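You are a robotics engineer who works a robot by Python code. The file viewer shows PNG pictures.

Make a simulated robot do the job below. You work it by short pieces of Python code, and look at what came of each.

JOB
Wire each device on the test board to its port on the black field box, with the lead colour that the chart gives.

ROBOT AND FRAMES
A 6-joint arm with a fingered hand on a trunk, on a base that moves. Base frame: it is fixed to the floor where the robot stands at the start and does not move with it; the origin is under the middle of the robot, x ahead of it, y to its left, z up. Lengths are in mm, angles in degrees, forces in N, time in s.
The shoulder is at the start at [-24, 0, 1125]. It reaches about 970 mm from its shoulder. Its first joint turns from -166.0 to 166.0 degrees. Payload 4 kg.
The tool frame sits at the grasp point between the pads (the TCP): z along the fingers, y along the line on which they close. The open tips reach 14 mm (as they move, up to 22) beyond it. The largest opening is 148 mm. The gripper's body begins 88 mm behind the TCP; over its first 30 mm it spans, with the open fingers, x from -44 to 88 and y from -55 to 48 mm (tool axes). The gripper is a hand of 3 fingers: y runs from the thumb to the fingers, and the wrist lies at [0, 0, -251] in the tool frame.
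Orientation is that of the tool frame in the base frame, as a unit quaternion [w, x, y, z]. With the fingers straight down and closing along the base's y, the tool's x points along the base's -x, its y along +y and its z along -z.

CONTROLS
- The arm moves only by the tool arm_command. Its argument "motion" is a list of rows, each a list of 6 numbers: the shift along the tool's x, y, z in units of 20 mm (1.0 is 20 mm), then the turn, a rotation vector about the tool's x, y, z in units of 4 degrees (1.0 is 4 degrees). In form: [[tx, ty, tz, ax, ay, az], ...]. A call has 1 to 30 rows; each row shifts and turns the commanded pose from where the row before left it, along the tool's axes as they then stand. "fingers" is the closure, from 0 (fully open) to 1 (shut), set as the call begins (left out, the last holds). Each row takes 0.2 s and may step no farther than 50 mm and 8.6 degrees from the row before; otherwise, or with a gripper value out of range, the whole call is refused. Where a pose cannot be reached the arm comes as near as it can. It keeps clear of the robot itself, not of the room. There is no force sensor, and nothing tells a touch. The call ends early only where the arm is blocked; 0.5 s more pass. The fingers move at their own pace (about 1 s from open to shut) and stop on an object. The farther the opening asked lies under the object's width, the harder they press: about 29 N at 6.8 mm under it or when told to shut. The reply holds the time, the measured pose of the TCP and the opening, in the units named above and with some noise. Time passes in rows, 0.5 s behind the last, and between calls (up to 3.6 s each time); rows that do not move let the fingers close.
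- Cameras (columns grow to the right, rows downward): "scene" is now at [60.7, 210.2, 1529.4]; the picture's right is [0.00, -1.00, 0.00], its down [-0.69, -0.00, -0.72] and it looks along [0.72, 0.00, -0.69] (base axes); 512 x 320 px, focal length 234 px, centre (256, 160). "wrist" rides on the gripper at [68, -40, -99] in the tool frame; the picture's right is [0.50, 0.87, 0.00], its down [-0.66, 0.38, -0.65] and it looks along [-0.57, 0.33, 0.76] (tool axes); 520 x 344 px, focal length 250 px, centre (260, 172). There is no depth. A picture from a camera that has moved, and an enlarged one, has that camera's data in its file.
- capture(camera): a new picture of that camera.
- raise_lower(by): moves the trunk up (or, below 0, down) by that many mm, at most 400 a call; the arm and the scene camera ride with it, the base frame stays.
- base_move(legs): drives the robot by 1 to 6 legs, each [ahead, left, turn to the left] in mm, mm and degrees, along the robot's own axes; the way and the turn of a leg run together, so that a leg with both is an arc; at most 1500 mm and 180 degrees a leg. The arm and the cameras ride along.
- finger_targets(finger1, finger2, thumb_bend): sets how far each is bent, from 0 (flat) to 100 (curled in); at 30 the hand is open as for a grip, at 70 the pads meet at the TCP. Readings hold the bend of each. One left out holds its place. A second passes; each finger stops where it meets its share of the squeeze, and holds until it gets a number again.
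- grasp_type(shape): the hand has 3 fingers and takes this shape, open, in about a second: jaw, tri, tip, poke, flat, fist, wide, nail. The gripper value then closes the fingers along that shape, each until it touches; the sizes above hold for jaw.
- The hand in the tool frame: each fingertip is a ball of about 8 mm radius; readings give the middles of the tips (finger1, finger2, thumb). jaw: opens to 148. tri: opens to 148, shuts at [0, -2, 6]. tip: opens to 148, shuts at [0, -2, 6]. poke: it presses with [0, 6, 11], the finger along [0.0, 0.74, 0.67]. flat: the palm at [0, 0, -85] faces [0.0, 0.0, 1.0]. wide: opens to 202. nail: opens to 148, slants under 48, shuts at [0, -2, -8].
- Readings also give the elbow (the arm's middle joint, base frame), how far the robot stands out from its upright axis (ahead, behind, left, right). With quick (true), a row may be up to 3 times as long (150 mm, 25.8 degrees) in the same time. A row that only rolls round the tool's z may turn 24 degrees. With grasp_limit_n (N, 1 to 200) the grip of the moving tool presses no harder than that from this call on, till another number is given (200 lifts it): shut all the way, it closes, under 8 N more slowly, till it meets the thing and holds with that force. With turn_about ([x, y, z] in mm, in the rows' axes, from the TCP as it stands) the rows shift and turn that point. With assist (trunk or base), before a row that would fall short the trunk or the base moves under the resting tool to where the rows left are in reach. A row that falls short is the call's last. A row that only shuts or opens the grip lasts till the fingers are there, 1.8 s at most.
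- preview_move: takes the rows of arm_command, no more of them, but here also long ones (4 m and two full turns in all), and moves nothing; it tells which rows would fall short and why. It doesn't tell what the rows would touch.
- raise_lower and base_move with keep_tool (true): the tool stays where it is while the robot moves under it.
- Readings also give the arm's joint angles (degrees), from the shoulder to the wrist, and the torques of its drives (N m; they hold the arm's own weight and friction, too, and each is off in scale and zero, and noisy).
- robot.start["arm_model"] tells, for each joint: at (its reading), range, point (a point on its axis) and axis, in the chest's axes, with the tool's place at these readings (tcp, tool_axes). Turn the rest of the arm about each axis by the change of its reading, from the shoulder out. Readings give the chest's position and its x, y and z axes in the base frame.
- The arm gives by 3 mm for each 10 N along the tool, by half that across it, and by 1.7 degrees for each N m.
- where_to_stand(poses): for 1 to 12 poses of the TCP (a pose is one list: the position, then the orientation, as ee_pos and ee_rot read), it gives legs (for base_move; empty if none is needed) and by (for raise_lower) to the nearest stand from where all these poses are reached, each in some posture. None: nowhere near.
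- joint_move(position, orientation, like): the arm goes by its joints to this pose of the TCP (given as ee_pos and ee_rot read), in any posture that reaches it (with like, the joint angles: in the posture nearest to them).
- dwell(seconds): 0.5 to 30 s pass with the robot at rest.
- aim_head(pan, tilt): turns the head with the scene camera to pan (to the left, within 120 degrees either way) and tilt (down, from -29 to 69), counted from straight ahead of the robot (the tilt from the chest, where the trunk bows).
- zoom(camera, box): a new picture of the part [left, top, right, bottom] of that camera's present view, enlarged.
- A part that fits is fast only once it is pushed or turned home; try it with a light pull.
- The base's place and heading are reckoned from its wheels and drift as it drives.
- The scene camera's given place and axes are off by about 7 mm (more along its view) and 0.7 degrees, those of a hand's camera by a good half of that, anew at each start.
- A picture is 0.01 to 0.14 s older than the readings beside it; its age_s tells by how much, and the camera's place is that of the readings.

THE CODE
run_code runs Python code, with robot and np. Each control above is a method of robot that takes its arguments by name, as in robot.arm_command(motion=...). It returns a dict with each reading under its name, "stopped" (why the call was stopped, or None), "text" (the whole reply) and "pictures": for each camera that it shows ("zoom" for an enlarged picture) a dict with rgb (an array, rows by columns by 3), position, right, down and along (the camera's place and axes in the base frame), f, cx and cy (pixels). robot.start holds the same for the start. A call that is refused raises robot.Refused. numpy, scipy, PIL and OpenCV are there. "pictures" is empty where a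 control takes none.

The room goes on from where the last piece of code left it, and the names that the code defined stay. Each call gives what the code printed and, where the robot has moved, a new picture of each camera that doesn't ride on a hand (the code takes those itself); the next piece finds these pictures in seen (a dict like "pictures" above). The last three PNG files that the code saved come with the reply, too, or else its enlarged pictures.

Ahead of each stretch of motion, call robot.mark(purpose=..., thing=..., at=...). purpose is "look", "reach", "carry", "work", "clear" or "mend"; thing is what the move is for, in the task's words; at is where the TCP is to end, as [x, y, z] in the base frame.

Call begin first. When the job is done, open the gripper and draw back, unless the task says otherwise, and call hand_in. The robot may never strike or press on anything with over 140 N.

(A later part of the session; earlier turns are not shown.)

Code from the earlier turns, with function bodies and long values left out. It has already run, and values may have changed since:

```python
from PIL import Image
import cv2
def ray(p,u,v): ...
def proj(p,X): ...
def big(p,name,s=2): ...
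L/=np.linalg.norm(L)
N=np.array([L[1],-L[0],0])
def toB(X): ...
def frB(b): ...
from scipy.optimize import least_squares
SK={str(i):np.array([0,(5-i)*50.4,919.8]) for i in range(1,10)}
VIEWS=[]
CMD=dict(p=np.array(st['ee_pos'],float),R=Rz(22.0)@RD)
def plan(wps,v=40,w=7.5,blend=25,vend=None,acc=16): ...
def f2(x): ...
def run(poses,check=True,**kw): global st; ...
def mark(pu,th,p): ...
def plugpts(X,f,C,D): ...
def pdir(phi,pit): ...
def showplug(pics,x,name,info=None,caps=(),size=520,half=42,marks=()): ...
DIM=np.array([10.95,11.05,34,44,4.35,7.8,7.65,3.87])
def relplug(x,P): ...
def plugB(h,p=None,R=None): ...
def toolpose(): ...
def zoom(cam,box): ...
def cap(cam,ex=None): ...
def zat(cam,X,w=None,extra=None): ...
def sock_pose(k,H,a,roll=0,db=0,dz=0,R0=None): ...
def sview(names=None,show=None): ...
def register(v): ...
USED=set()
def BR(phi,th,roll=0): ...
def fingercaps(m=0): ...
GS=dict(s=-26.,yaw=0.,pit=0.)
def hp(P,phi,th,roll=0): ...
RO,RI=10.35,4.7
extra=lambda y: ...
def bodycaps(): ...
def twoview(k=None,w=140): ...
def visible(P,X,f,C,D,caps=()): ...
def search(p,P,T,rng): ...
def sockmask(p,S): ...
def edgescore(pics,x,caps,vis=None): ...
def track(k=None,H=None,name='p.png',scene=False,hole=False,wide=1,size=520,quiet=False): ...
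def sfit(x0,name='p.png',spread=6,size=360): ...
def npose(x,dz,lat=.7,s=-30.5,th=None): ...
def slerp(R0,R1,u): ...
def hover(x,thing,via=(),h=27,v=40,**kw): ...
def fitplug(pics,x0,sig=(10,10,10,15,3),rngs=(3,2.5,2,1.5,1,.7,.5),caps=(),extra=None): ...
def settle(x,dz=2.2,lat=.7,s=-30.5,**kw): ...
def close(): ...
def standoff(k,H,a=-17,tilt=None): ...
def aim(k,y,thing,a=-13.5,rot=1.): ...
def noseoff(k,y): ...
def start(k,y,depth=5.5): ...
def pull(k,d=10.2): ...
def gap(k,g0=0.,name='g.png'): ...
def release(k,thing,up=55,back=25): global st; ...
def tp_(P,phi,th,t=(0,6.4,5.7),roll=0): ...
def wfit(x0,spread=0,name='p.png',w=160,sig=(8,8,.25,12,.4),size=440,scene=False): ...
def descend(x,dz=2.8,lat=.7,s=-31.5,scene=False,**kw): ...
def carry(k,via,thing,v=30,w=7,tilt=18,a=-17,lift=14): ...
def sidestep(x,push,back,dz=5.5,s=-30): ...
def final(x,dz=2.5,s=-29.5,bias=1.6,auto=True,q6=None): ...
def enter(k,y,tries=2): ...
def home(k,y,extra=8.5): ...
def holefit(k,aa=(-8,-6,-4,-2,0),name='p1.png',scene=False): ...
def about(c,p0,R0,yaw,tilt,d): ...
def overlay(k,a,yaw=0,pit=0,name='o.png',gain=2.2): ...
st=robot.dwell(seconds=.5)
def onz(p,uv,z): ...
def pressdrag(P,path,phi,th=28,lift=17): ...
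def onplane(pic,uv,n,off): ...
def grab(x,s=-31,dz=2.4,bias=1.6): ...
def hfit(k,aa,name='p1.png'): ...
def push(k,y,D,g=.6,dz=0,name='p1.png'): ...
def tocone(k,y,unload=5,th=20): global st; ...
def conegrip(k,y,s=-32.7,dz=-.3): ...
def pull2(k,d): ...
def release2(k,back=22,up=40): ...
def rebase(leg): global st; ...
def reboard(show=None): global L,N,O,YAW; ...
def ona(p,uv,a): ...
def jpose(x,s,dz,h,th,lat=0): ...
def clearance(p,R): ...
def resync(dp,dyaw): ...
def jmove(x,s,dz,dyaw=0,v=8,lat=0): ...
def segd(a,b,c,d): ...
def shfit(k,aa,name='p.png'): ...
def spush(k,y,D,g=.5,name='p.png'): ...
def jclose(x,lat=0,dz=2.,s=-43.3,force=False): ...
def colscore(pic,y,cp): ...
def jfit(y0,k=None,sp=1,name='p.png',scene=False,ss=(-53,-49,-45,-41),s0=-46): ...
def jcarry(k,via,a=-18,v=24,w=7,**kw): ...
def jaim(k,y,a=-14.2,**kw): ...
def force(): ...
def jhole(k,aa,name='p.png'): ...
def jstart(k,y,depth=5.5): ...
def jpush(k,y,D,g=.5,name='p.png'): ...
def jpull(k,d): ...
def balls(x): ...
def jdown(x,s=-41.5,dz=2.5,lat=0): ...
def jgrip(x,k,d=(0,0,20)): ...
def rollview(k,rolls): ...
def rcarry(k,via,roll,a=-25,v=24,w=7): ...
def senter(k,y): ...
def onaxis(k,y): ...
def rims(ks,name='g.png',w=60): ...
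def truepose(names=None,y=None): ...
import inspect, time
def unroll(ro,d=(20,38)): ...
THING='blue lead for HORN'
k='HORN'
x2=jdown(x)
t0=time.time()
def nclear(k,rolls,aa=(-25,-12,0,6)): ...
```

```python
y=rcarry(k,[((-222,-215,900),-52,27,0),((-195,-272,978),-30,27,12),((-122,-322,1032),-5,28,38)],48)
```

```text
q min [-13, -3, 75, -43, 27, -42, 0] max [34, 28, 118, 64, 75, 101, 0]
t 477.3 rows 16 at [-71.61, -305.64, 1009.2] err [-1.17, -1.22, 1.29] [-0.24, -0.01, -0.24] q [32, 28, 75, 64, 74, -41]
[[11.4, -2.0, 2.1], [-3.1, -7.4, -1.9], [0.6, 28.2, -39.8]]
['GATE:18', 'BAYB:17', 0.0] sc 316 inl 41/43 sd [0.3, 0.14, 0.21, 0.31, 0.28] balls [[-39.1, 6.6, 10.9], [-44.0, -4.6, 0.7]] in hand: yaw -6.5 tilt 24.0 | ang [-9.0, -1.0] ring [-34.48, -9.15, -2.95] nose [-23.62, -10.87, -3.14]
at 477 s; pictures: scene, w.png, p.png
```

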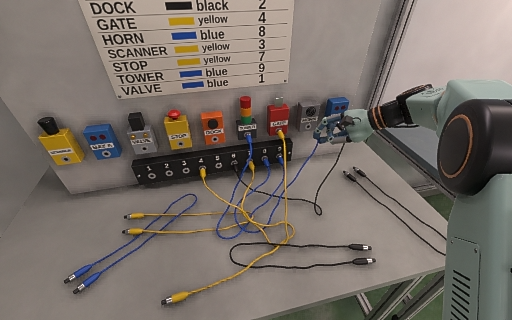

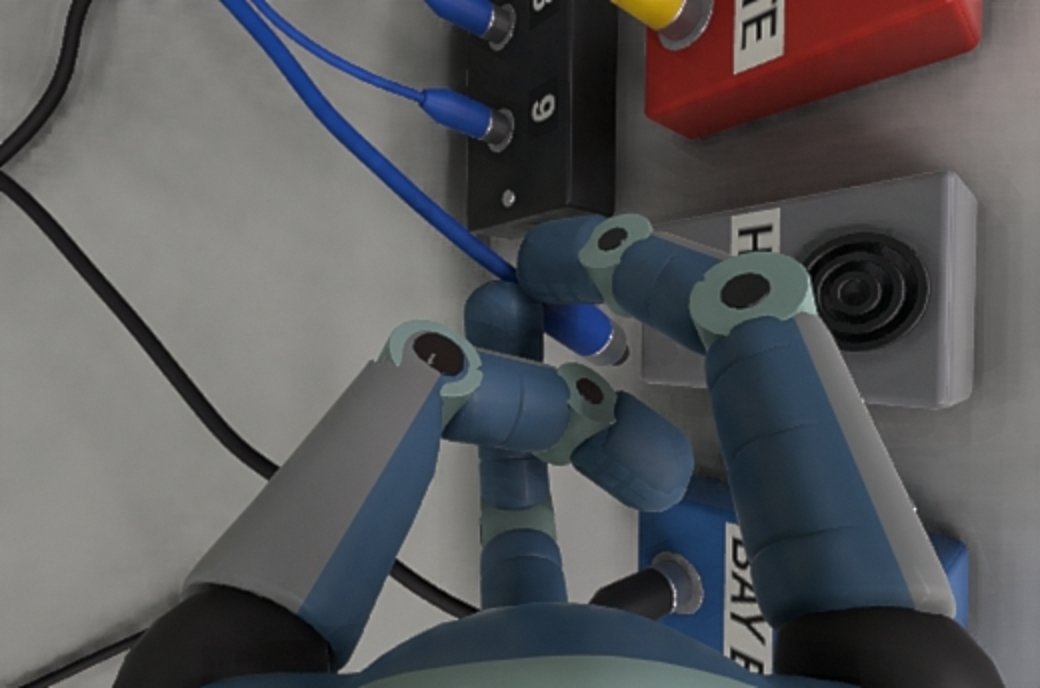

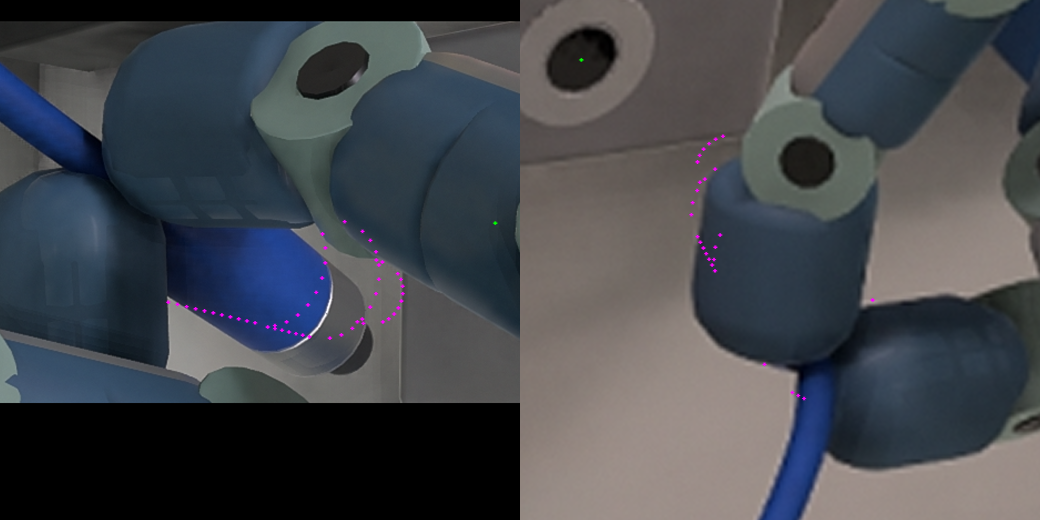

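```python
def wide(k,yaws,pits,ss=(-46,-43),scene=False,name='p.png',s0=-44.5):
    p,R,ex,ks=truepose(None,GS['y']);tp=p+np.array(st['fingertips'])@R.T;P=tp[:2].mean(0);exs=None
    pics=[zat('wrist',P+20*pdir(np.mean(yaws),np.mean(pits)),120,ex)];cp=fingercaps(-1.5)+bodycaps()
    def extra(y): q=relplug(y,P);return np.r_[(q[0]-s0)/4,q[1]/1.5,q[2]/1.5]
    C=[]
    for s in ss:
        for h in yaws:
            for pt in pits:
                y,inf=fitplug(pics,np.r_[toB(P-s*pdir(h,pt)),h,pt],sig=(6,6,6,10,10),caps=cp,rngs=(2.5,1.3,.7),extra=extra);C.append((edgescore(pics,y,cp)[0]-6*(extra(y)**2).sum()+colscore(pics[0],y,cp),y))
    C.sort(key=lambda c:-c[0]);print([(round(c[0]),f2(c[1][3:5])) for c in C[:4]]);y,inf=fitplug(pics,C[0][1],sig=(6,6,6,10,10),caps=cp,rngs=(.7,.5,.4),extra=extra);showplug(pics,y,name,caps=cp,size=520,half=34)
    f=pdir(*y[3:5])@R;GS.update(p=p,R=R,y=y,H=((frB(y[:3])-p)@R,f),s=relplug(y,P)[0])
    print(ks,'inl %d/%d'%(inf['inl'],inf['n']),'sd',inf['sd'].round(2).tolist(),'balls',relplug(y,tp[:2]).round(1).tolist(),'in hand: yaw %.1f tilt %.1f'%(np.degrees(np.arcsin(f[0])),np.degrees(np.arctan2(f[2],f[1]))),'| ang',np.round(y[3:],1).tolist(),'ring',f2(y[:3]-SK[k]));return y
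y=wide(k,(-15,-25,-35),(-25,-12,0,12),ss=(-44.5,));print(force())
```

```text
[(1971, [-19.74, -11.55]), (1500, [-13.58, -23.08]), (954, [-22.94, -11.32]), (698, [-24.81, -8.25])]
['GATE:18', 'BAYB:17', 0.0] inl 55/57 sd [0.71, 0.06, 0.52, 0.22, 0.29] balls [[-46.7, 3.6, 7.7], [-47.5, -8.4, -2.9]] in hand: yaw -21.5 tilt 23.2 | ang [-19.7, -11.5] ring [-31.46, -14.88, -8.21]
[-1.9 -3.9  9.1]
at 477 s; pictures: p.png
```

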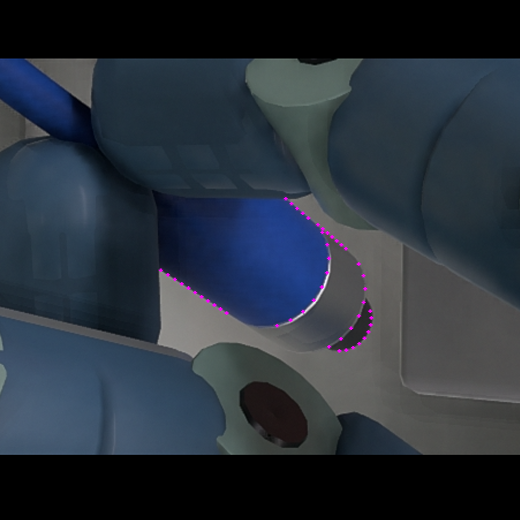

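```python
p=zoom('scene',[185,110,345,270]);big(p,'s.png');print(p['rgb'].shape)
p=zoom('scene',[200,175,305,250]);big(p,'s2.png')
rollview(k,(35,42,48,54,60));nclear(k,(35,42,48,54,60))
```

```text
(320, 512, 3)
35 [9, 3, 0, -5] [31.0, 35.0, 60.0, 56.0, 83.0, -56.0] 0.0 wrist [-151.0, -472.0, 1174.0] body [-104.0, -388.0, 1092.0] cam [-165.0, -323.0, 1102.0]
42 [12, 7, 3, -3] [32.0, 38.0, 58.0, 62.0, 87.0, -56.0] 0.0 wrist [-151.0, -491.0, 1152.0] body [-104.0, -398.0, 1081.0] cam [-165.0, -334.0, 1098.0]
48 [14, 10, 5, -2] [33.0, 40.0, 58.0, 66.0, 90.0, -55.0] 0.0 wrist [-151.0, -505.0, 1131.0] body [-104.0, -405.0, 1070.0] cam [-165.0, -344.0, 1094.0]
54 [17, 12, 7, -1] [34.0, 42.0, 57.0, 71.0, 93.0, -55.0] 0.0 wrist [-151.0, -517.0, 1109.0] body [-104.0, -411.0, 1059.0] cam [-165.0, -352.0, 1089.0]
60 [20, 14, 8, 0] [34.0, 45.0, 56.0, 75.0, 96.0, -54.0] 0.0 wrist [-151.0, -526.0, 1086.0] body [-104.0, -416.0, 1047.0] cam [-165.0, -360.0, 1083.0]
35 {'GATE': 75, '9': 99, 'BAYB': 23, '8': 99}
42 {'GATE': 77, '9': 99, 'BAYB': 15, '8': 99}
48 {'GATE': 78, '9': 99, 'BAYB': 7, '8': 99}
54 {'GATE': 79, '9': 99, 'BAYB': -1, '8': 99}
60 {'GATE': 80, '9': 99, 'BAYB': -10, '8': 99}
at 477 s; pictures: s.png, s2.png
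```

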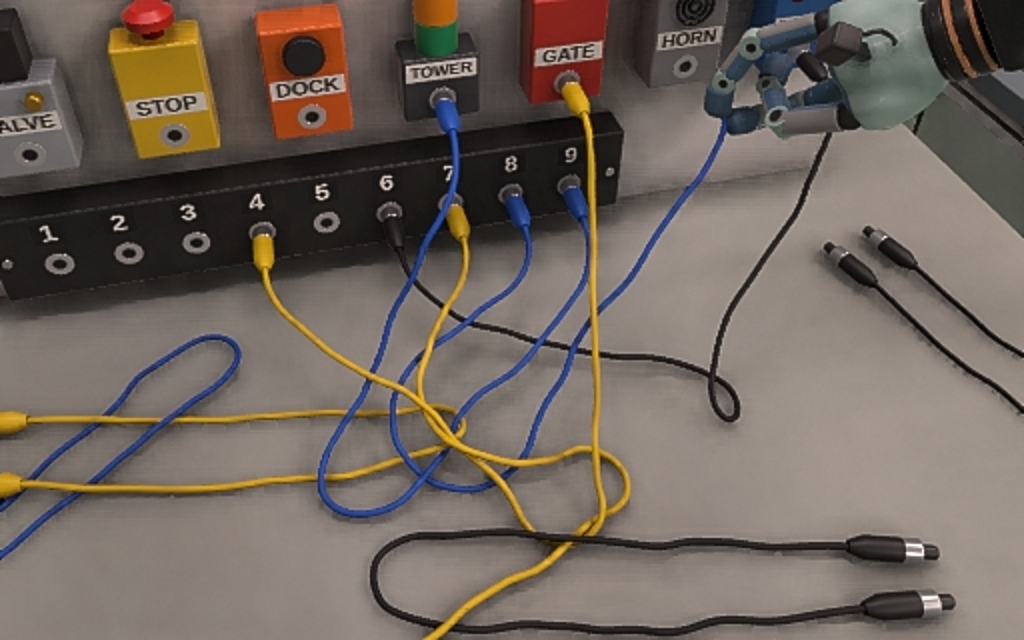

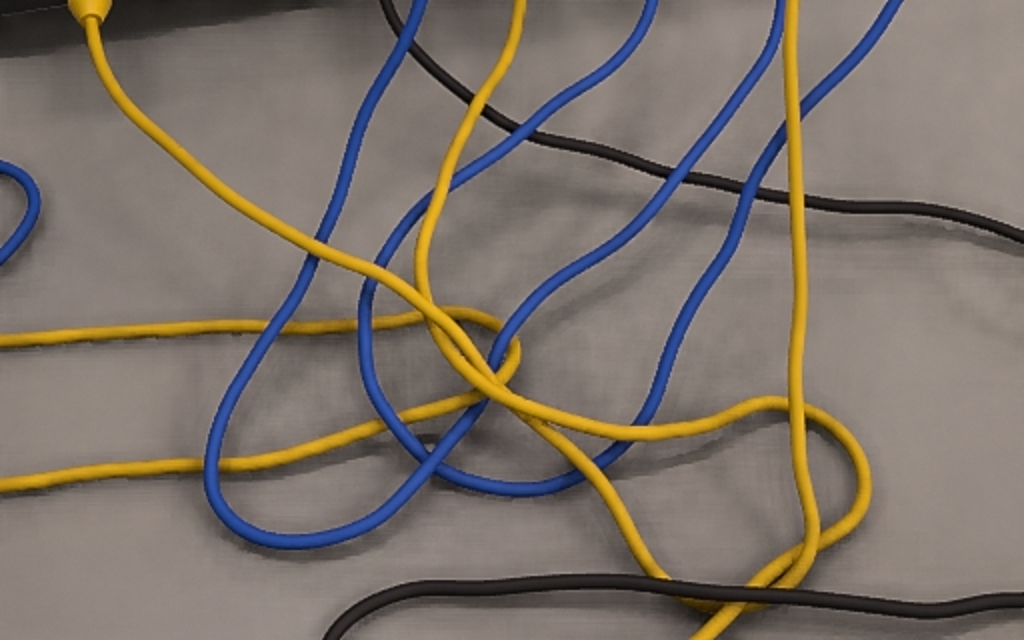

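```python
H=GS['H'];pg,Rg=sock_pose(k,H,-16,roll=42,R0=BR(0,28));mark('work',THING,pg+16*N)
run(plan([(pg,Rg)],v=8,w=4.5));p,R=toolpose();y0=plugB(H,p,R);print(f2(y0),st['fingertips'])
y=jfit(y0,k,sp=.8,ss=(-47,),s0=-47,scene=True)
```

```text
t 479.0 rows 6 at [-57.32, -305.99, 1010.3] err [0.24, -0.55, 0.73] [0.34, 0.1, -0.01] q [32, 38, 58, 62, 87, -56]
[-15.81, -300.53, 1008.68, -0.01, -0.1] [[12.0, -6.8, 1.0], [-0.5, -13.3, -6.2], [0.6, 28.2, -39.8]]
['GATE:23', 'HORN:31', 0.03] sc 958 inl 35/35 sd [0.41, 0.21, 0.23, 0.39, 0.48] balls [[-47.2, 7.4, 4.1], [-47.3, -6.6, -3.3]] in hand: yaw -34.1 tilt 20.5 | ang [-10.6, -7.3] ring [-24.61, -14.36, -3.33] nose [-13.89, -16.37, -4.72]
at 479 s; pictures: scene, p.png
```

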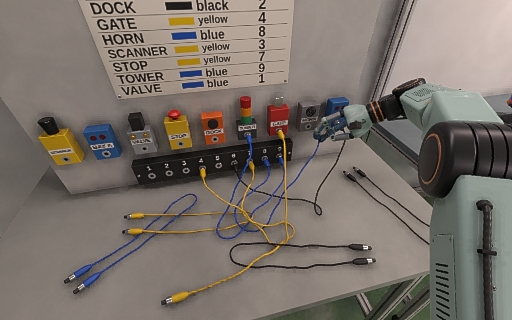

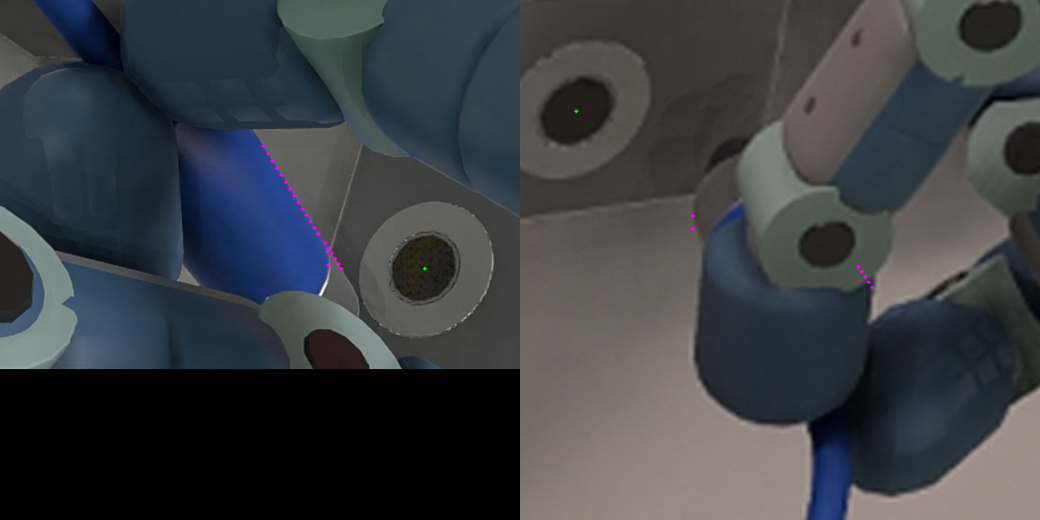

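```python
o=noseoff(k,y);H=GS['H'];d=np.array([-2.5,0,0])-o
run(plan([(CMD['p']+d[0]*.4*N+d[1]*.8*L+[0,0,d[2]*.8],CMD['R']),(CMD['p']+d[0]*N+d[1]*L+[0,0,d[2]],CMD['R'])],v=7,blend=5));p,R=toolpose();y0=plugB(H,p,R);print(st['fingertips'])
y=jfit(y0,k,sp=.5,ss=(-47,),s0=-47,scene=True)
```

```text
t 480.5 rows 4 at [-47.59, -290.07, 1014.0] err [-0.59, -1.13, -0.3] [-0.09, 0.23, -0.01] q [30, 38, 56, 61, 86, -53]
[[12.6, -16.9, -4.0], [0.0, -21.7, -10.6], [-0.2, 27.7, -37.9]]
['GATE:22', 0.0] sc 1315 inl 48/49 sd [0.22, 0.11, 0.15, 0.3, 0.46] balls [[-43.0, 5.3, 4.9], [-42.0, -8.0, -1.9]] in hand: yaw -30.9 tilt 15.0 | ang [-11.8, -1.8] ring [-26.19, 1.72, 2.43] nose [-15.43, -0.53, 2.09]
at 480 s; pictures: scene, p.png
```

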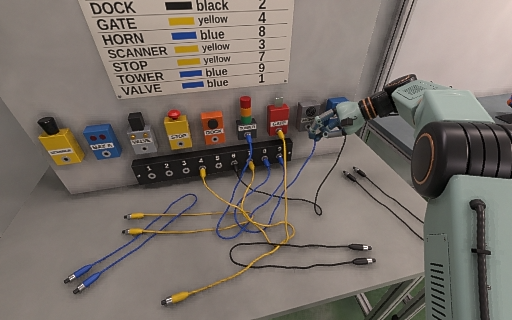

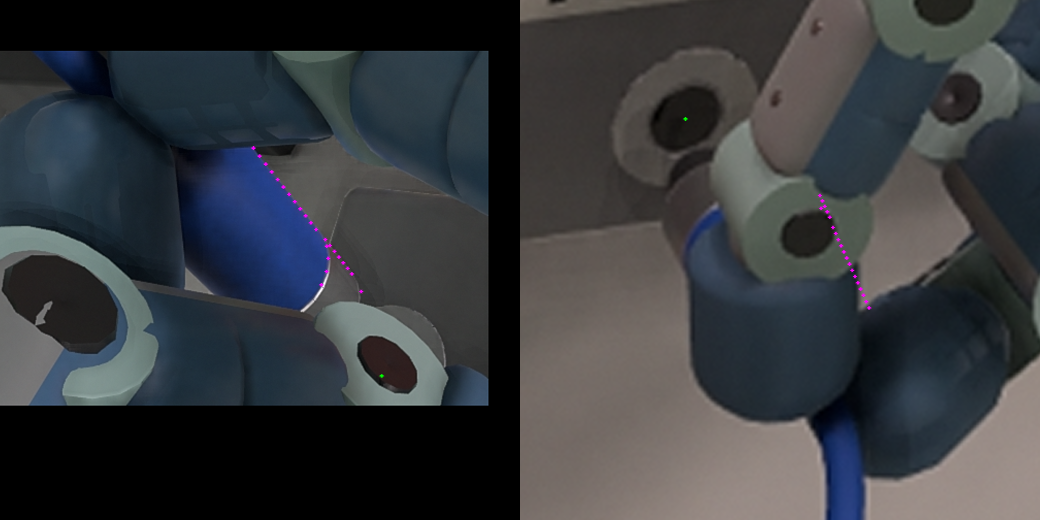

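```python
print(st['bend'],st['joint torques'],st['fingertips'])
big(cap('wrist'),'w.png');p=zoom('scene',[290,95,390,157]);big(p,'s.png')
for c in fingercaps(0)+bodycaps(): print((toB(c[0])-SK[k]).round(),(toB(c[1])-SK[k]).round(),c[2])
```

```text
[74.0, 81.0, 100.0] [2.37, -23.72, -0.94, -7.88, 0.95, 0.18, 0.05] [[12.6, -16.9, -4.0], [0.0, -21.7, -10.6], [-0.2, 27.7, -37.9]]
[-77. -39.  86.] [-54.  10.  64.] 13
[-54.  10.  64.] [-65.  28.  28.] 11.5
[-65.  28.  28.] [-67.  16.   8.] 10.8
[-56. -78.  49.] [-29. -40.  14.] 13
[-29. -40.  14.] [-53. -12.  -5.] 11.5
[-53. -12.  -5.] [-69.   3.   2.] 10.8
[-109.  -57.   42.] [-80. -14.  14.] 13
[-80. -14.  14.] [-47. -10.  28.] 11.5
[-47. -10.  28.] [-37. -19.  42.] 10.8
[-92. -82.  78.] [-141. -182.  154.] 46
[-86. -70.  68.] [-92. -82.  78.] 42
[-128.  -69.   98.] [-151.  -22.   96.] 13
[-149.  -17.   92.] [-153.  -19.   95.] 19
at 480 s; pictures: w.png, s.png
```

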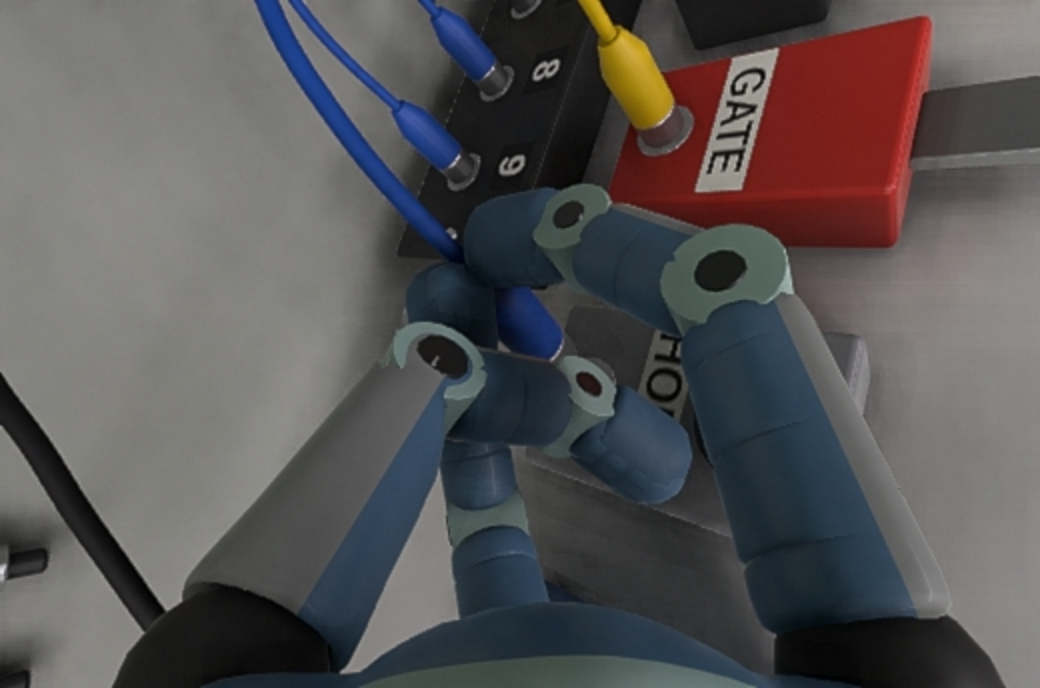

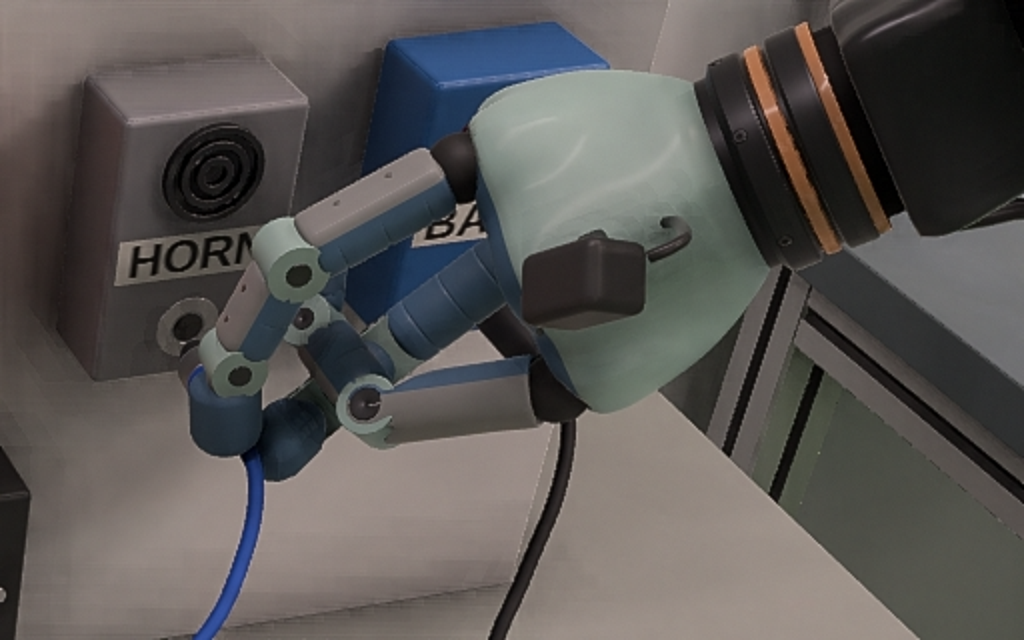

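```python
H=GS['H'];d=np.array([12.5,-.3,-1.6]);GS['tq']=np.array(st['joint torques'])
run(plan([(CMD['p']+d[0]*N+d[1]*L+[0,0,d[2]],CMD['R'])],v=6));p,R=toolpose();y0=plugB(H,p,R);print(st['fingertips'],st['bend'],force())
def look2(k,y,name='p.png',half=26,size=520):
    p,R,ex,ks=truepose(None,y);n=len(VIEWS);exs=None
    if sview([q for q in SK if q not in USED and q!=k]): exs,_=register(VIEWS[-1])
    del VIEWS[n:];X=frB(y[:3])-10*N;pics=[zat('wrist',X,120,ex),zat('scene',X,56,exs)];showplug(pics,y,name,caps=fingercaps(-6),size=size,half=half,marks=[frB(SK[k])]);return pics
pics=look2(k,y0);print(f2(y0[:3]-SK[k]),y0[3:])
```

```text
t 481.6 rows 3 at [-36.37, -290.04, 1013.6] err [-2.24, -0.91, 1.24] [-0.11, 0.38, 0.08] q [30, 40, 52, 61, 87, -51]
[[12.6, -16.9, -4.0], [1.6, -22.9, -12.4], [-0.2, 27.7, -37.9]] [74.0, 81.0, 100.0] [ 6.8 -1.2  0.3]
[-15.64, 1.94, 2.16] [-11.7  -1.9]
at 482 s; pictures: scene, p.png
```

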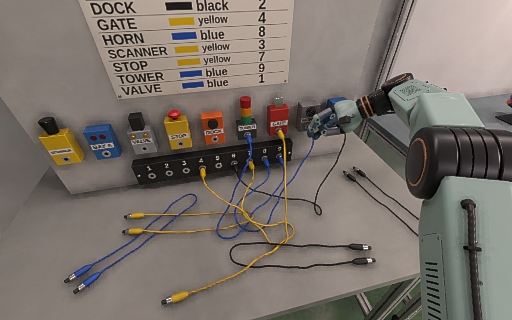

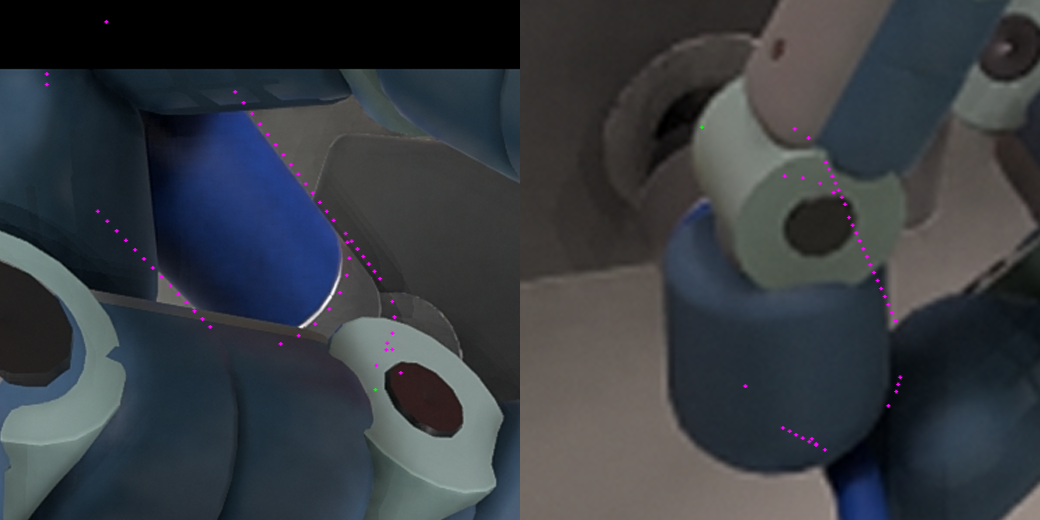

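```python
def panel(pics,X,half,size,name,marks=(),ys=()):
    ims=[];M=[]
    for p in pics:
        c=proj(p,X);s=size/(2*half*p['f']/((X-p['position'])@p['along']));M.append((c,s,size))
        A=np.array([[s,0,size/2-s*(c[0]-.5)-.5],[0,s,size/2-s*(c[1]-.5)-.5]]);im=cv2.warpAffine(np.asarray(p['rgb']).astype(np.uint8),A,(size,size),flags=cv2.INTER_CUBIC)
        im=(255*(im/255.)**.7).astype(np.uint8)
        for y in ys:
            P,T=plugpts(frB(y[:3]),pdir(*y[3:5]),p['position'],DIM);v=visible(P,frB(y[:3]),pdir(*y[3:5]),p['position'],DIM,())
            for uv in proj(p,P[v]): cv2.circle(im,tuple(np.round(((uv-c)*s+size/2-.5)*8).astype(int).tolist()),9,(255,0,255),-1,cv2.LINE_AA,3)
        for m in marks: cv2.circle(im,tuple(np.round(((proj(p,m)-c)*s+size/2-.5)*8).astype(int).tolist()),9,(0,255,0),-1,cv2.LINE_AA,3)
        ims.append(im)
    Image.fromarray(np.hstack(ims)).save(name);return M
rim=[frB(SK[k]+[0,RO*np.cos(t),RO*np.sin(t)]) for t in np.radians(np.arange(0,360,20))]
M=panel(pics,frB(SK[k]+[-18,2,1]),22,600,'p.png',marks=rim);print(DIM,RO)
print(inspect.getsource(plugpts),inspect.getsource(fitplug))
```

```text
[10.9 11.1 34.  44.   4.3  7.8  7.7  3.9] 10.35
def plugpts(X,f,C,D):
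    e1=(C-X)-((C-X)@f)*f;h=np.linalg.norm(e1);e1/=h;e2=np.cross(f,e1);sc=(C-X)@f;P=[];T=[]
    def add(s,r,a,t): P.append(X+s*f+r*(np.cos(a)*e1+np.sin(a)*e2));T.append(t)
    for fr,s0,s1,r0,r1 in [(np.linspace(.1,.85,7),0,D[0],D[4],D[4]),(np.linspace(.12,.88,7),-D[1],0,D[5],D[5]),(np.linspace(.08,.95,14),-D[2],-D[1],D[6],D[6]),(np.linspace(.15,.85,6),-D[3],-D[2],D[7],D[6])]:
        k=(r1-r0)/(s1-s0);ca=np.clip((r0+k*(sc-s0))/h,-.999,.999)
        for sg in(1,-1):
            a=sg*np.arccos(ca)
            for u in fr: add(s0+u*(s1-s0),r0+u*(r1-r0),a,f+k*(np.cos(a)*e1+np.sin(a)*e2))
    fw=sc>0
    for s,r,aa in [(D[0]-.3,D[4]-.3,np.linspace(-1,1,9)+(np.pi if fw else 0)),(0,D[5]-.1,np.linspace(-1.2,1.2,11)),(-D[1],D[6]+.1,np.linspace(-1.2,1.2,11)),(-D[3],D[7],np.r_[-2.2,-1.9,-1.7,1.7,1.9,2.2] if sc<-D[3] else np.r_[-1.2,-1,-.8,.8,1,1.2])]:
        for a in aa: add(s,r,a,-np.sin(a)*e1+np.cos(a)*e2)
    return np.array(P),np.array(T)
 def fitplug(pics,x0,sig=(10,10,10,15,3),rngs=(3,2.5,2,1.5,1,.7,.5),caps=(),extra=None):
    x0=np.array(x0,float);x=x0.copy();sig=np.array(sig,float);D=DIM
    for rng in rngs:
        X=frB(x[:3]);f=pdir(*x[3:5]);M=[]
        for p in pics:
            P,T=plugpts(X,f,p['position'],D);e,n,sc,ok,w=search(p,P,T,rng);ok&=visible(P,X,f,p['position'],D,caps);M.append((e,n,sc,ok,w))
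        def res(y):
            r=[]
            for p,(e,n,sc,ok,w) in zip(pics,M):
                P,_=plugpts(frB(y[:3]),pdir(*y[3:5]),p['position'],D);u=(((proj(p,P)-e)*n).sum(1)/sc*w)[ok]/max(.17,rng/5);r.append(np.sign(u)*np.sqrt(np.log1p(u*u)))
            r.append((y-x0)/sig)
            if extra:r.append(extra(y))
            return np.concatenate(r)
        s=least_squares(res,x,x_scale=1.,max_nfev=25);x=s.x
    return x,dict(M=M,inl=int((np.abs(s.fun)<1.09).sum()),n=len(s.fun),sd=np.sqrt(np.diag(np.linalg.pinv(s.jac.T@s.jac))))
at 482 s; pictures: p.png
```

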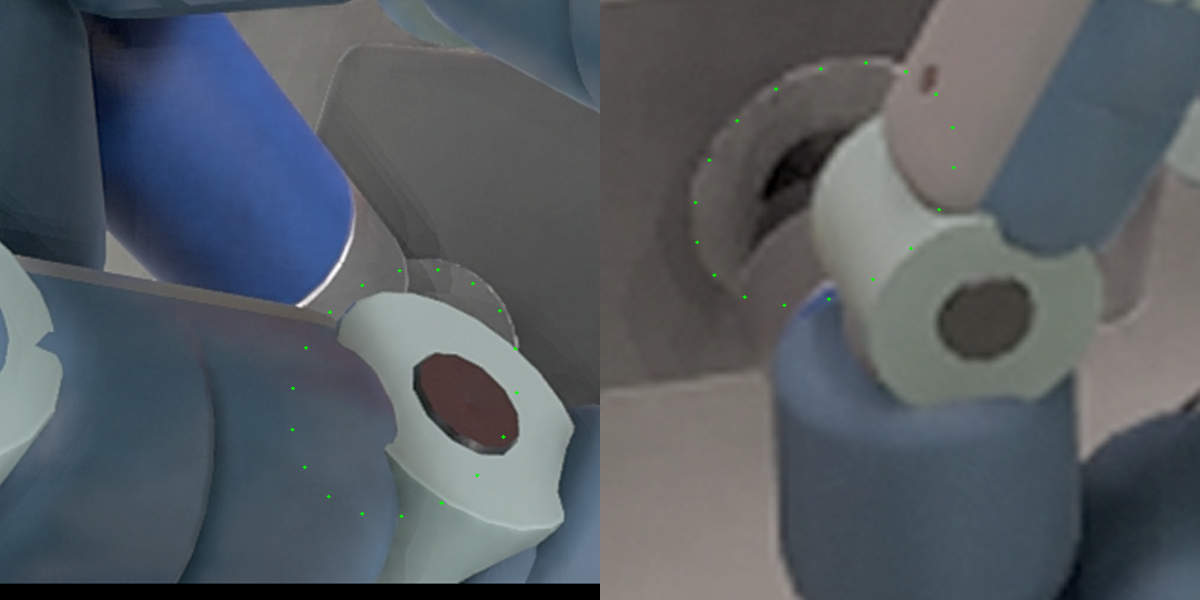

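```python
def circ(X,f,r,n=240):
    e1=np.cross(f,[0,0,1.]);e1/=np.linalg.norm(e1);e2=np.cross(f,e1);t=np.linspace(0,2*np.pi,n);return X+r*(np.outer(np.cos(t),e1)+np.outer(np.sin(t),e2))
def pdist(Q,C):
    A=C[:-1];B=C[1:];D=B-A;t=np.clip((((Q[:,None]-A)*D).sum(2))/((D*D).sum(1)+1e-12),0,1);return np.linalg.norm(Q[:,None]-A-t[...,None]*D,axis=2).min(1)
def manual(k,pics,M,obs,y0,half=22,name='p.png',X0=None):
    def res(z):
        y=z[:5];X=frB(y[:3]);f=pdir(*y[3:5]);r=[]
        for i,(p,(c,s,size),ob) in enumerate(zip(pics,M,obs)):
            px=size/2/half;pr=lambda P:(proj(p,P)-c)*s+size/2+z[5+2*i:7+2*i]*px
            for key,Q in ob.items():
                Q=np.array(Q,float)
                if key=='rim': r.append(pdist(Q,pr(circ(frB(SK[k]),N,RO)))/px/.15)
                elif key=='front': r.append(pdist(Q,pr(circ(X,f,7.7)))/px/.2)
                elif key=='rear': r.append(pdist(Q,pr(circ(X-11.1*f,f,7.75)))/px/.2)
                elif key=='nose': r.append(pdist(Q,pr(circ(X+10.6*f,f,4.1)))/px/.2)
                else:
                    for q in Q:
                        o,d=ray(p,*((q-size/2-z[5+2*i:7+2*i]*px)/s+c));n=np.cross(d,f);r.append([(abs((X-o)@n)/np.linalg.norm(n)-7.75)/.2])
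        return np.r_[np.concatenate(r),z[5:]/.8,(y-y0)/[8,8,8,15,15]]
    s=least_squares(res,np.r_[y0,np.zeros(2*len(pics))],loss='soft_l1');y=s.x[:5]
    print('ring',f2(y[:3]-SK[k]),'ang',y[3:].round(1),'nose',f2(noseoff(k,y)),'shift',s.x[5:].round(1),'rms',np.sqrt((s.fun**2).mean()).round(2),'sd',np.sqrt(np.diag(np.linalg.pinv(s.jac.T@s.jac)))[:5].round(1))
    p,R=toolpose();print('balls',relplug(y,p+np.array(st['fingertips'])[:2]@R.T).round(1).tolist());return y
obs=[dict(rear=[(354,210),(351,235),(342,260),(326,283),(303,304)],side=[(228,17),(275,78),(317,132),(375,212),(395,240),(108,232),(130,256),(155,279)],front=[(403,257),(407,275),(406,290)],rim=[(440,259),(475,275),(503,305),(515,335)]),
     dict(front=[(208,210),(180,224),(155,248),(141,275),(139,295)],side=[(155,322),(172,345)],rear=[(228,283),(208,297)],rim=[(266,60),(222,66),(175,88),(108,158),(93,205),(97,245)])]
y=manual(k,pics,M,obs,y0);_=panel(pics,frB(SK[k]+[-18,2,1]),22,600,'p.png',ys=[y])
```

```text
ring [-10.79, 2.53, -2.3] ang [-11.3  -4. ] nose [-0.03, 0.39, -3.08] shift [-0.1 -0.8 -0.1 -0.2] rms 1.21 sd [0.4 0.3 0.4 1.2 1.5]
balls [[-48.1, 4.1, 7.4], [-49.2, -9.9, 1.9]]
at 482 s; pictures: p.png
```

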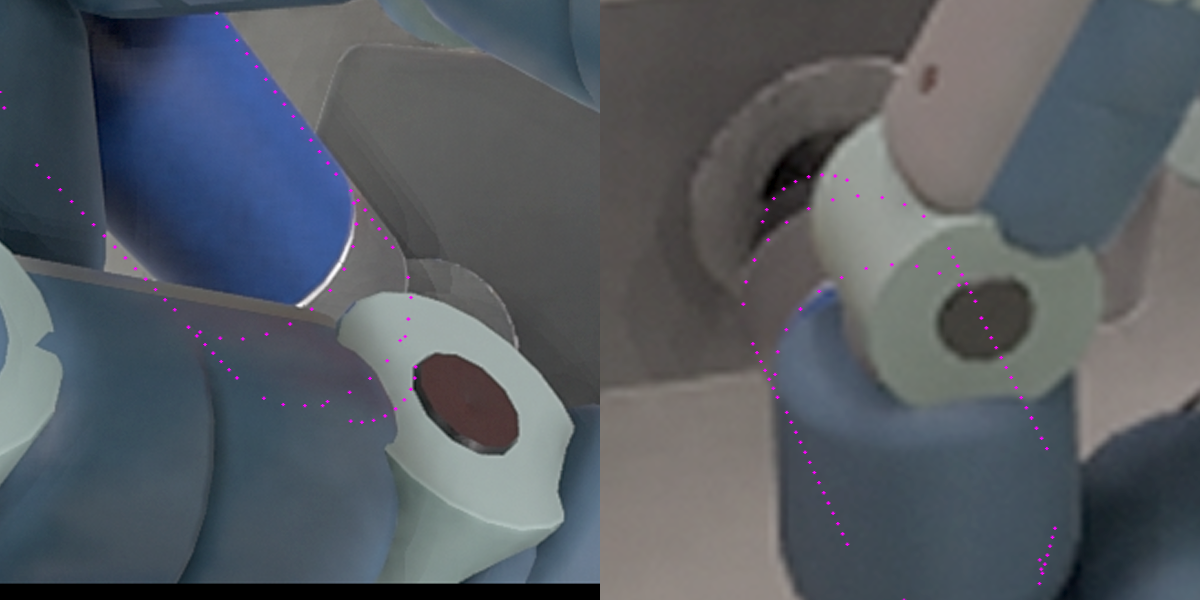

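```python
def setH(y):
    p,R=toolpose();GS.update(p=p,R=R,y=y,H=((frB(y[:3])-p)@R,pdir(*y[3:5])@R))
setH(y);H=GS['H'];p0=CMD['p'].copy();R0=CMD['R'];c=-.4*L+[0,0,3.3]
run([(p0-4.5*N,R0),(p0-4.5*N+c,R0),(p0-2*N+c,R0),(p0+1.5*N+c,R0)]);p,R=toolpose();y0=plugB(H,p,R);print(st['fingertips'],st['bend'],force())
pics=look2(k,y0);M=panel(pics,frB(SK[k]+[-18,2,1]),22,600,'p.png',marks=rim);print(f2(y0[:3]-SK[k]))
```

```text
t 482.8 rows 4 at [-33.14, -290.59, 1016.7] err [-0.93, -0.89, 0.94] [-0.05, 0.36, 0.09] q [30, 41, 51, 61, 87, -50]
[[12.6, -16.9, -4.0], [0.5, -22.9, -11.7], [-0.4, 28.3, -39.7]] [74.0, 81.0, 100.0] [ 4.2 -0.9  0.5]
[-7.98, 2.17, 0.7]
at 483 s; pictures: scene, p.png
```

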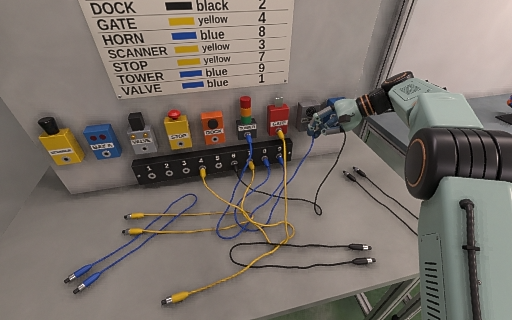

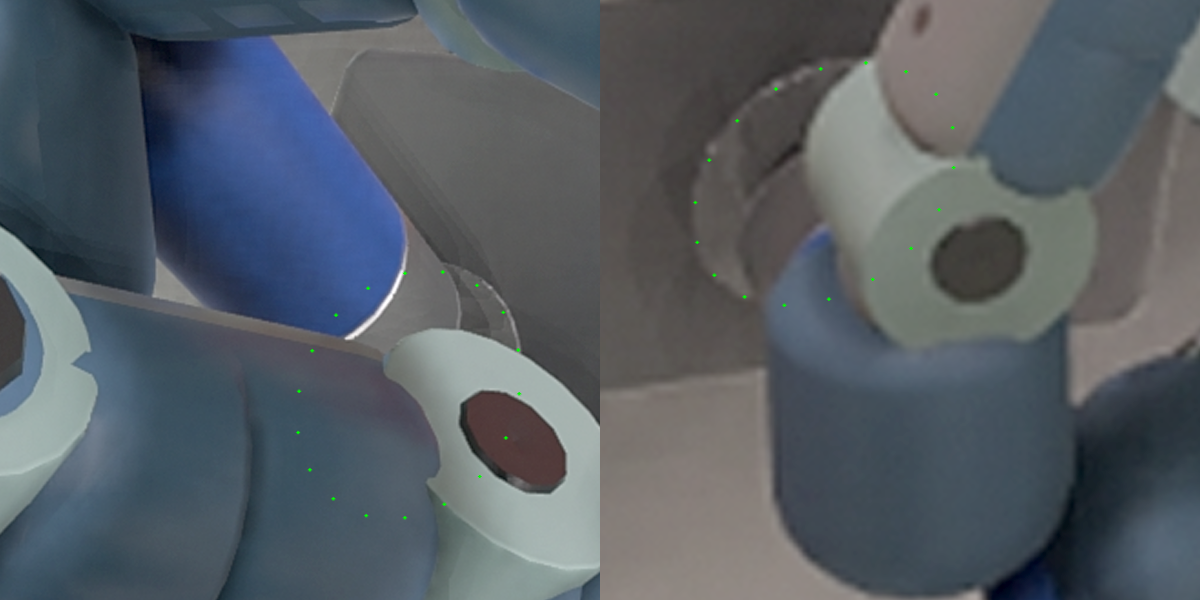

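```python
p0=CMD['p'].copy();R0=CMD['R']
run([(p0+a*N+b*L+[0,0,z],R0) for a,b,z in ((1,-3,-1),(2.2,-6.5,-2.3),(3.6,-9.5,-3.3),(5.5,-11,-3.8))]);print(st['fingertips'],st['bend'],force())
y0=np.r_[SK[k]+[-5,0,0],-1,-1];pics=look2(k,y0);M=panel(pics,frB(SK[k]+[-16,0,0]),24,600,'p.png',marks=rim);big(zoom('scene',[290,95,390,157]),'s.png')
```

```text
t 484.1 rows 4 at [-30.28, -302.51, 1013.7] err [-3.44, -1.8, 1.52] [-0.14, 0.43, 0.15] q [30, 44, 46, 61, 88, -49]
[[12.6, -16.9, -4.0], [0.6, -23.4, -11.5], [-0.4, 28.3, -39.7]] [74.0, 81.0, 100.0] [10.1 -0.8  0.3]
at 484 s; pictures: scene, p.png, s.png
```

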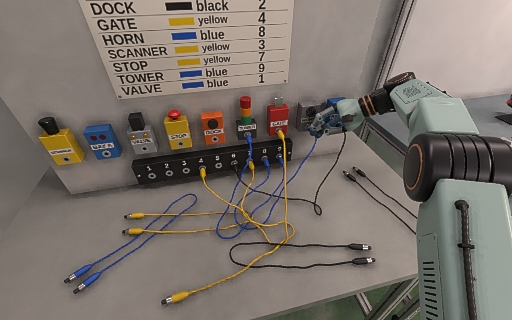

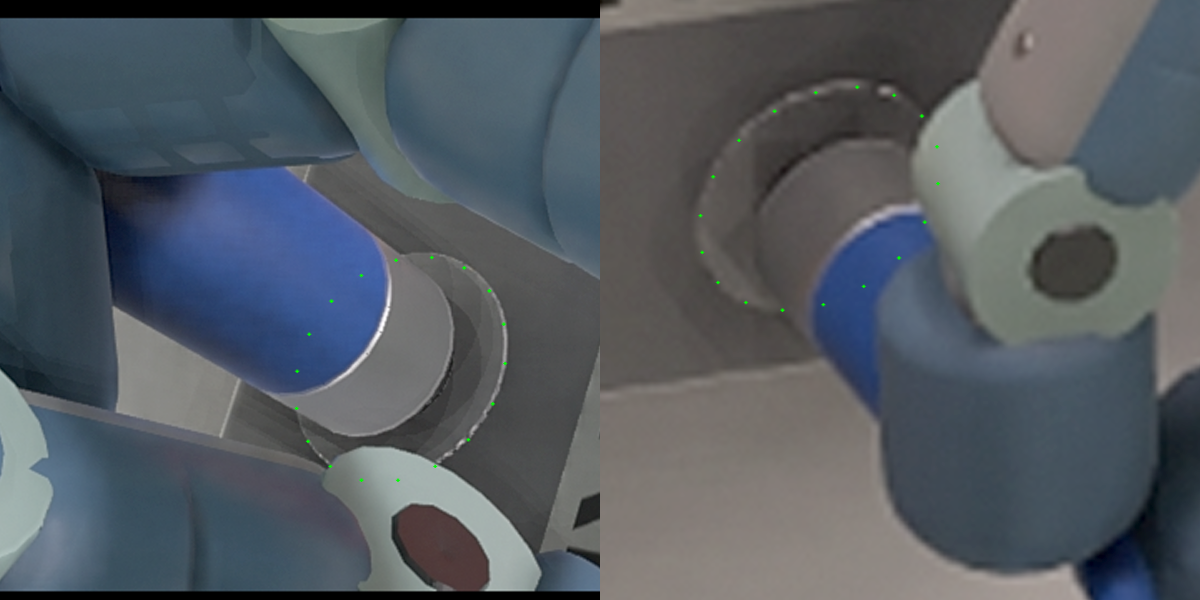

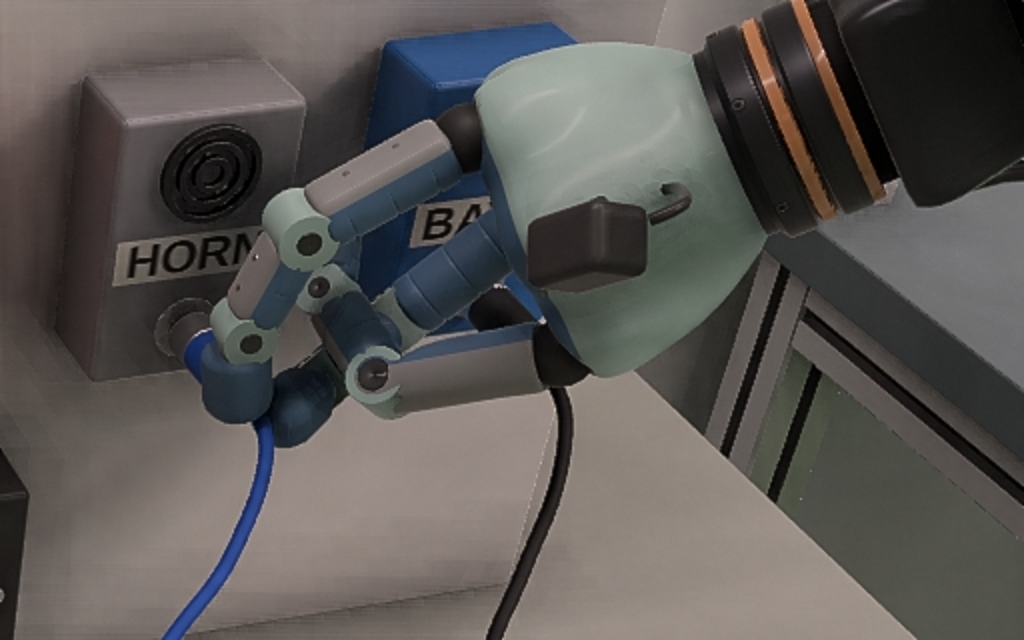

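```python
y=onaxis(k,shfit(k,(-6,-4),'p1.png'))
print([ (toB(c[1])-SK[k]).round().tolist() for c in fingercaps(0)])
y=onaxis(k,spush(k,y,-y[0]+2.0,g=.3));print(gap(k))
```

```text
['GATE:19', 0.0] 2090 ring [-4.79, -0.09, 0.45] ang [0.6 0.9] balls [[-45.6, 3.9, 8.5], [-49.7, -9.5, 1.7]] tips [[12.6, -16.9, -4.0], [0.6, -23.4, -11.5], [-0.4, 28.3, -39.7]] dtq [-0.9, -0.7, -0.1, -1.4, 1.0, -2.2, 0.0]
on axis [-4.33, -0.33, 0.15] F [10.1 -0.8  0.3]
[[-38.0, -2.0, 64.0], [-48.0, 16.0, 28.0], [-51.0, 4.0, 8.0], [-12.0, -52.0, 14.0], [-38.0, -24.0, -5.0], [-55.0, -10.0, 1.0], [-63.0, -27.0, 14.0], [-30.0, -23.0, 27.0], [-20.0, -33.0, 43.0]]
t 485.0 rows 2 at [-25.0, -301.18, 1013.6] err [-4.41, -1.13, 1.39] [-0.03, 0.52, 0.2] q [30, 45, 44, 61, 89, -48]
['GATE:21', 0.0] 1830 ring [-1.49, -0.03, 0.97] ang [-0.9  1.1] balls [[-43.5, 3.4, 8.0], [-47.3, -10.1, 1.3]] tips [[12.6, -16.9, -4.0], [0.6, -23.4, -11.5], [0.8, 28.8, -39.9]] dtq [-1.1, -1.4, 0.0, -1.9, 1.3, -3.1, -0.0]
on axis [-0.6, -0.5, 0.39] F [13.8 -1.4  0.9]
gap -4.09 q 54 [-3.37, -0.87] tq [1.27, -25.13, -9.8, 2.3, -2.91]
-4.08507511669574
at 485 s; pictures: scene, p1.png, p.png, g.png
```

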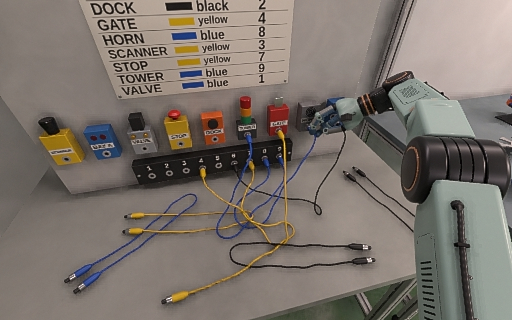

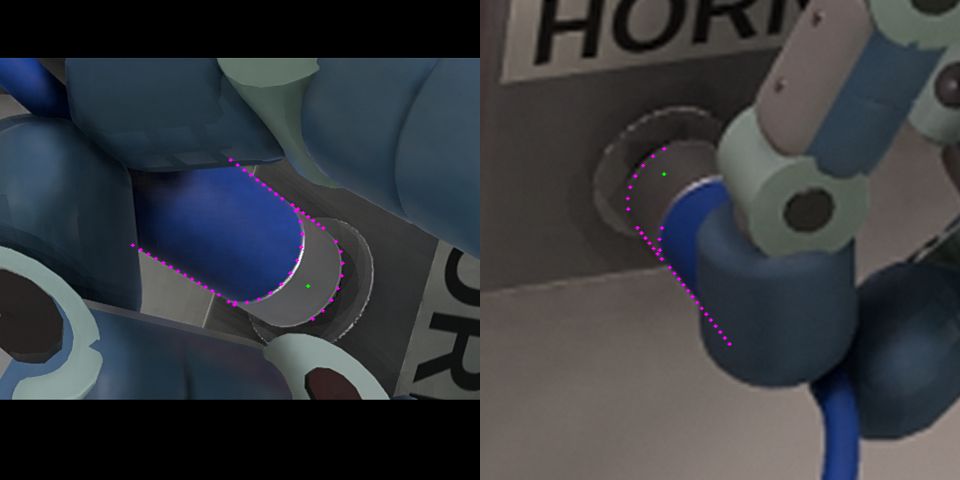

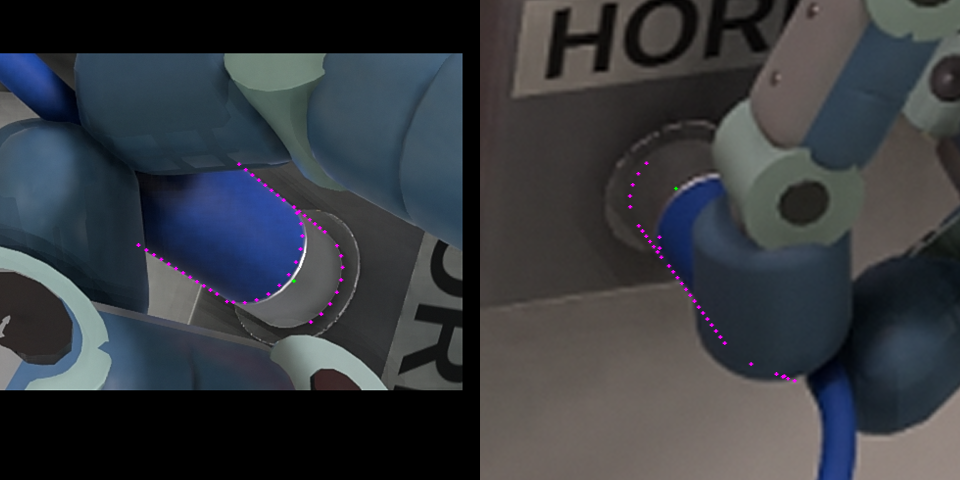

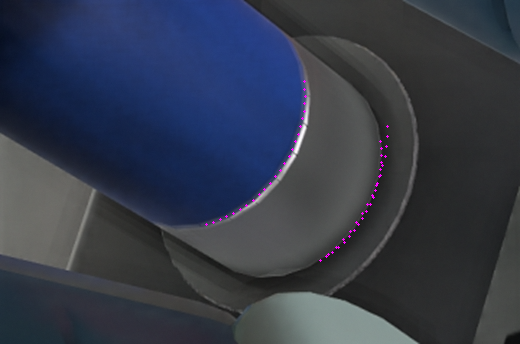

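```python
y=onaxis(k,spush(k,y,2.5,g=.2))
pic=zat('wrist',frB(SK[k])-3*N,70);big(pic,'g.png')
```

```text
t 485.9 rows 1 at [-24.5, -301.27, 1013.7] err [-6.33, -0.81, 1.11] [-0.06, 0.52, 0.18] q [30, 45, 43, 61, 89, -48]
['GATE:21', 0.0] 1730 ring [-1.46, 0.41, 0.6] ang [-0.2 -1.1] balls [[-43.1, 3.8, 6.6], [-46.8, -9.7, -0.3]] tips [[12.6, -16.9, -4.0], [0.6, -23.4, -11.5], [0.0, 27.8, -39.9]] dtq [-2.3, -1.1, 0.0, -3.4, 2.0, -4.0, 0.1]
on axis [-0.63, -0.03, 0.06] F [18.6 -0.7  1.5]
at 486 s; pictures: scene, p.png, g.png
```

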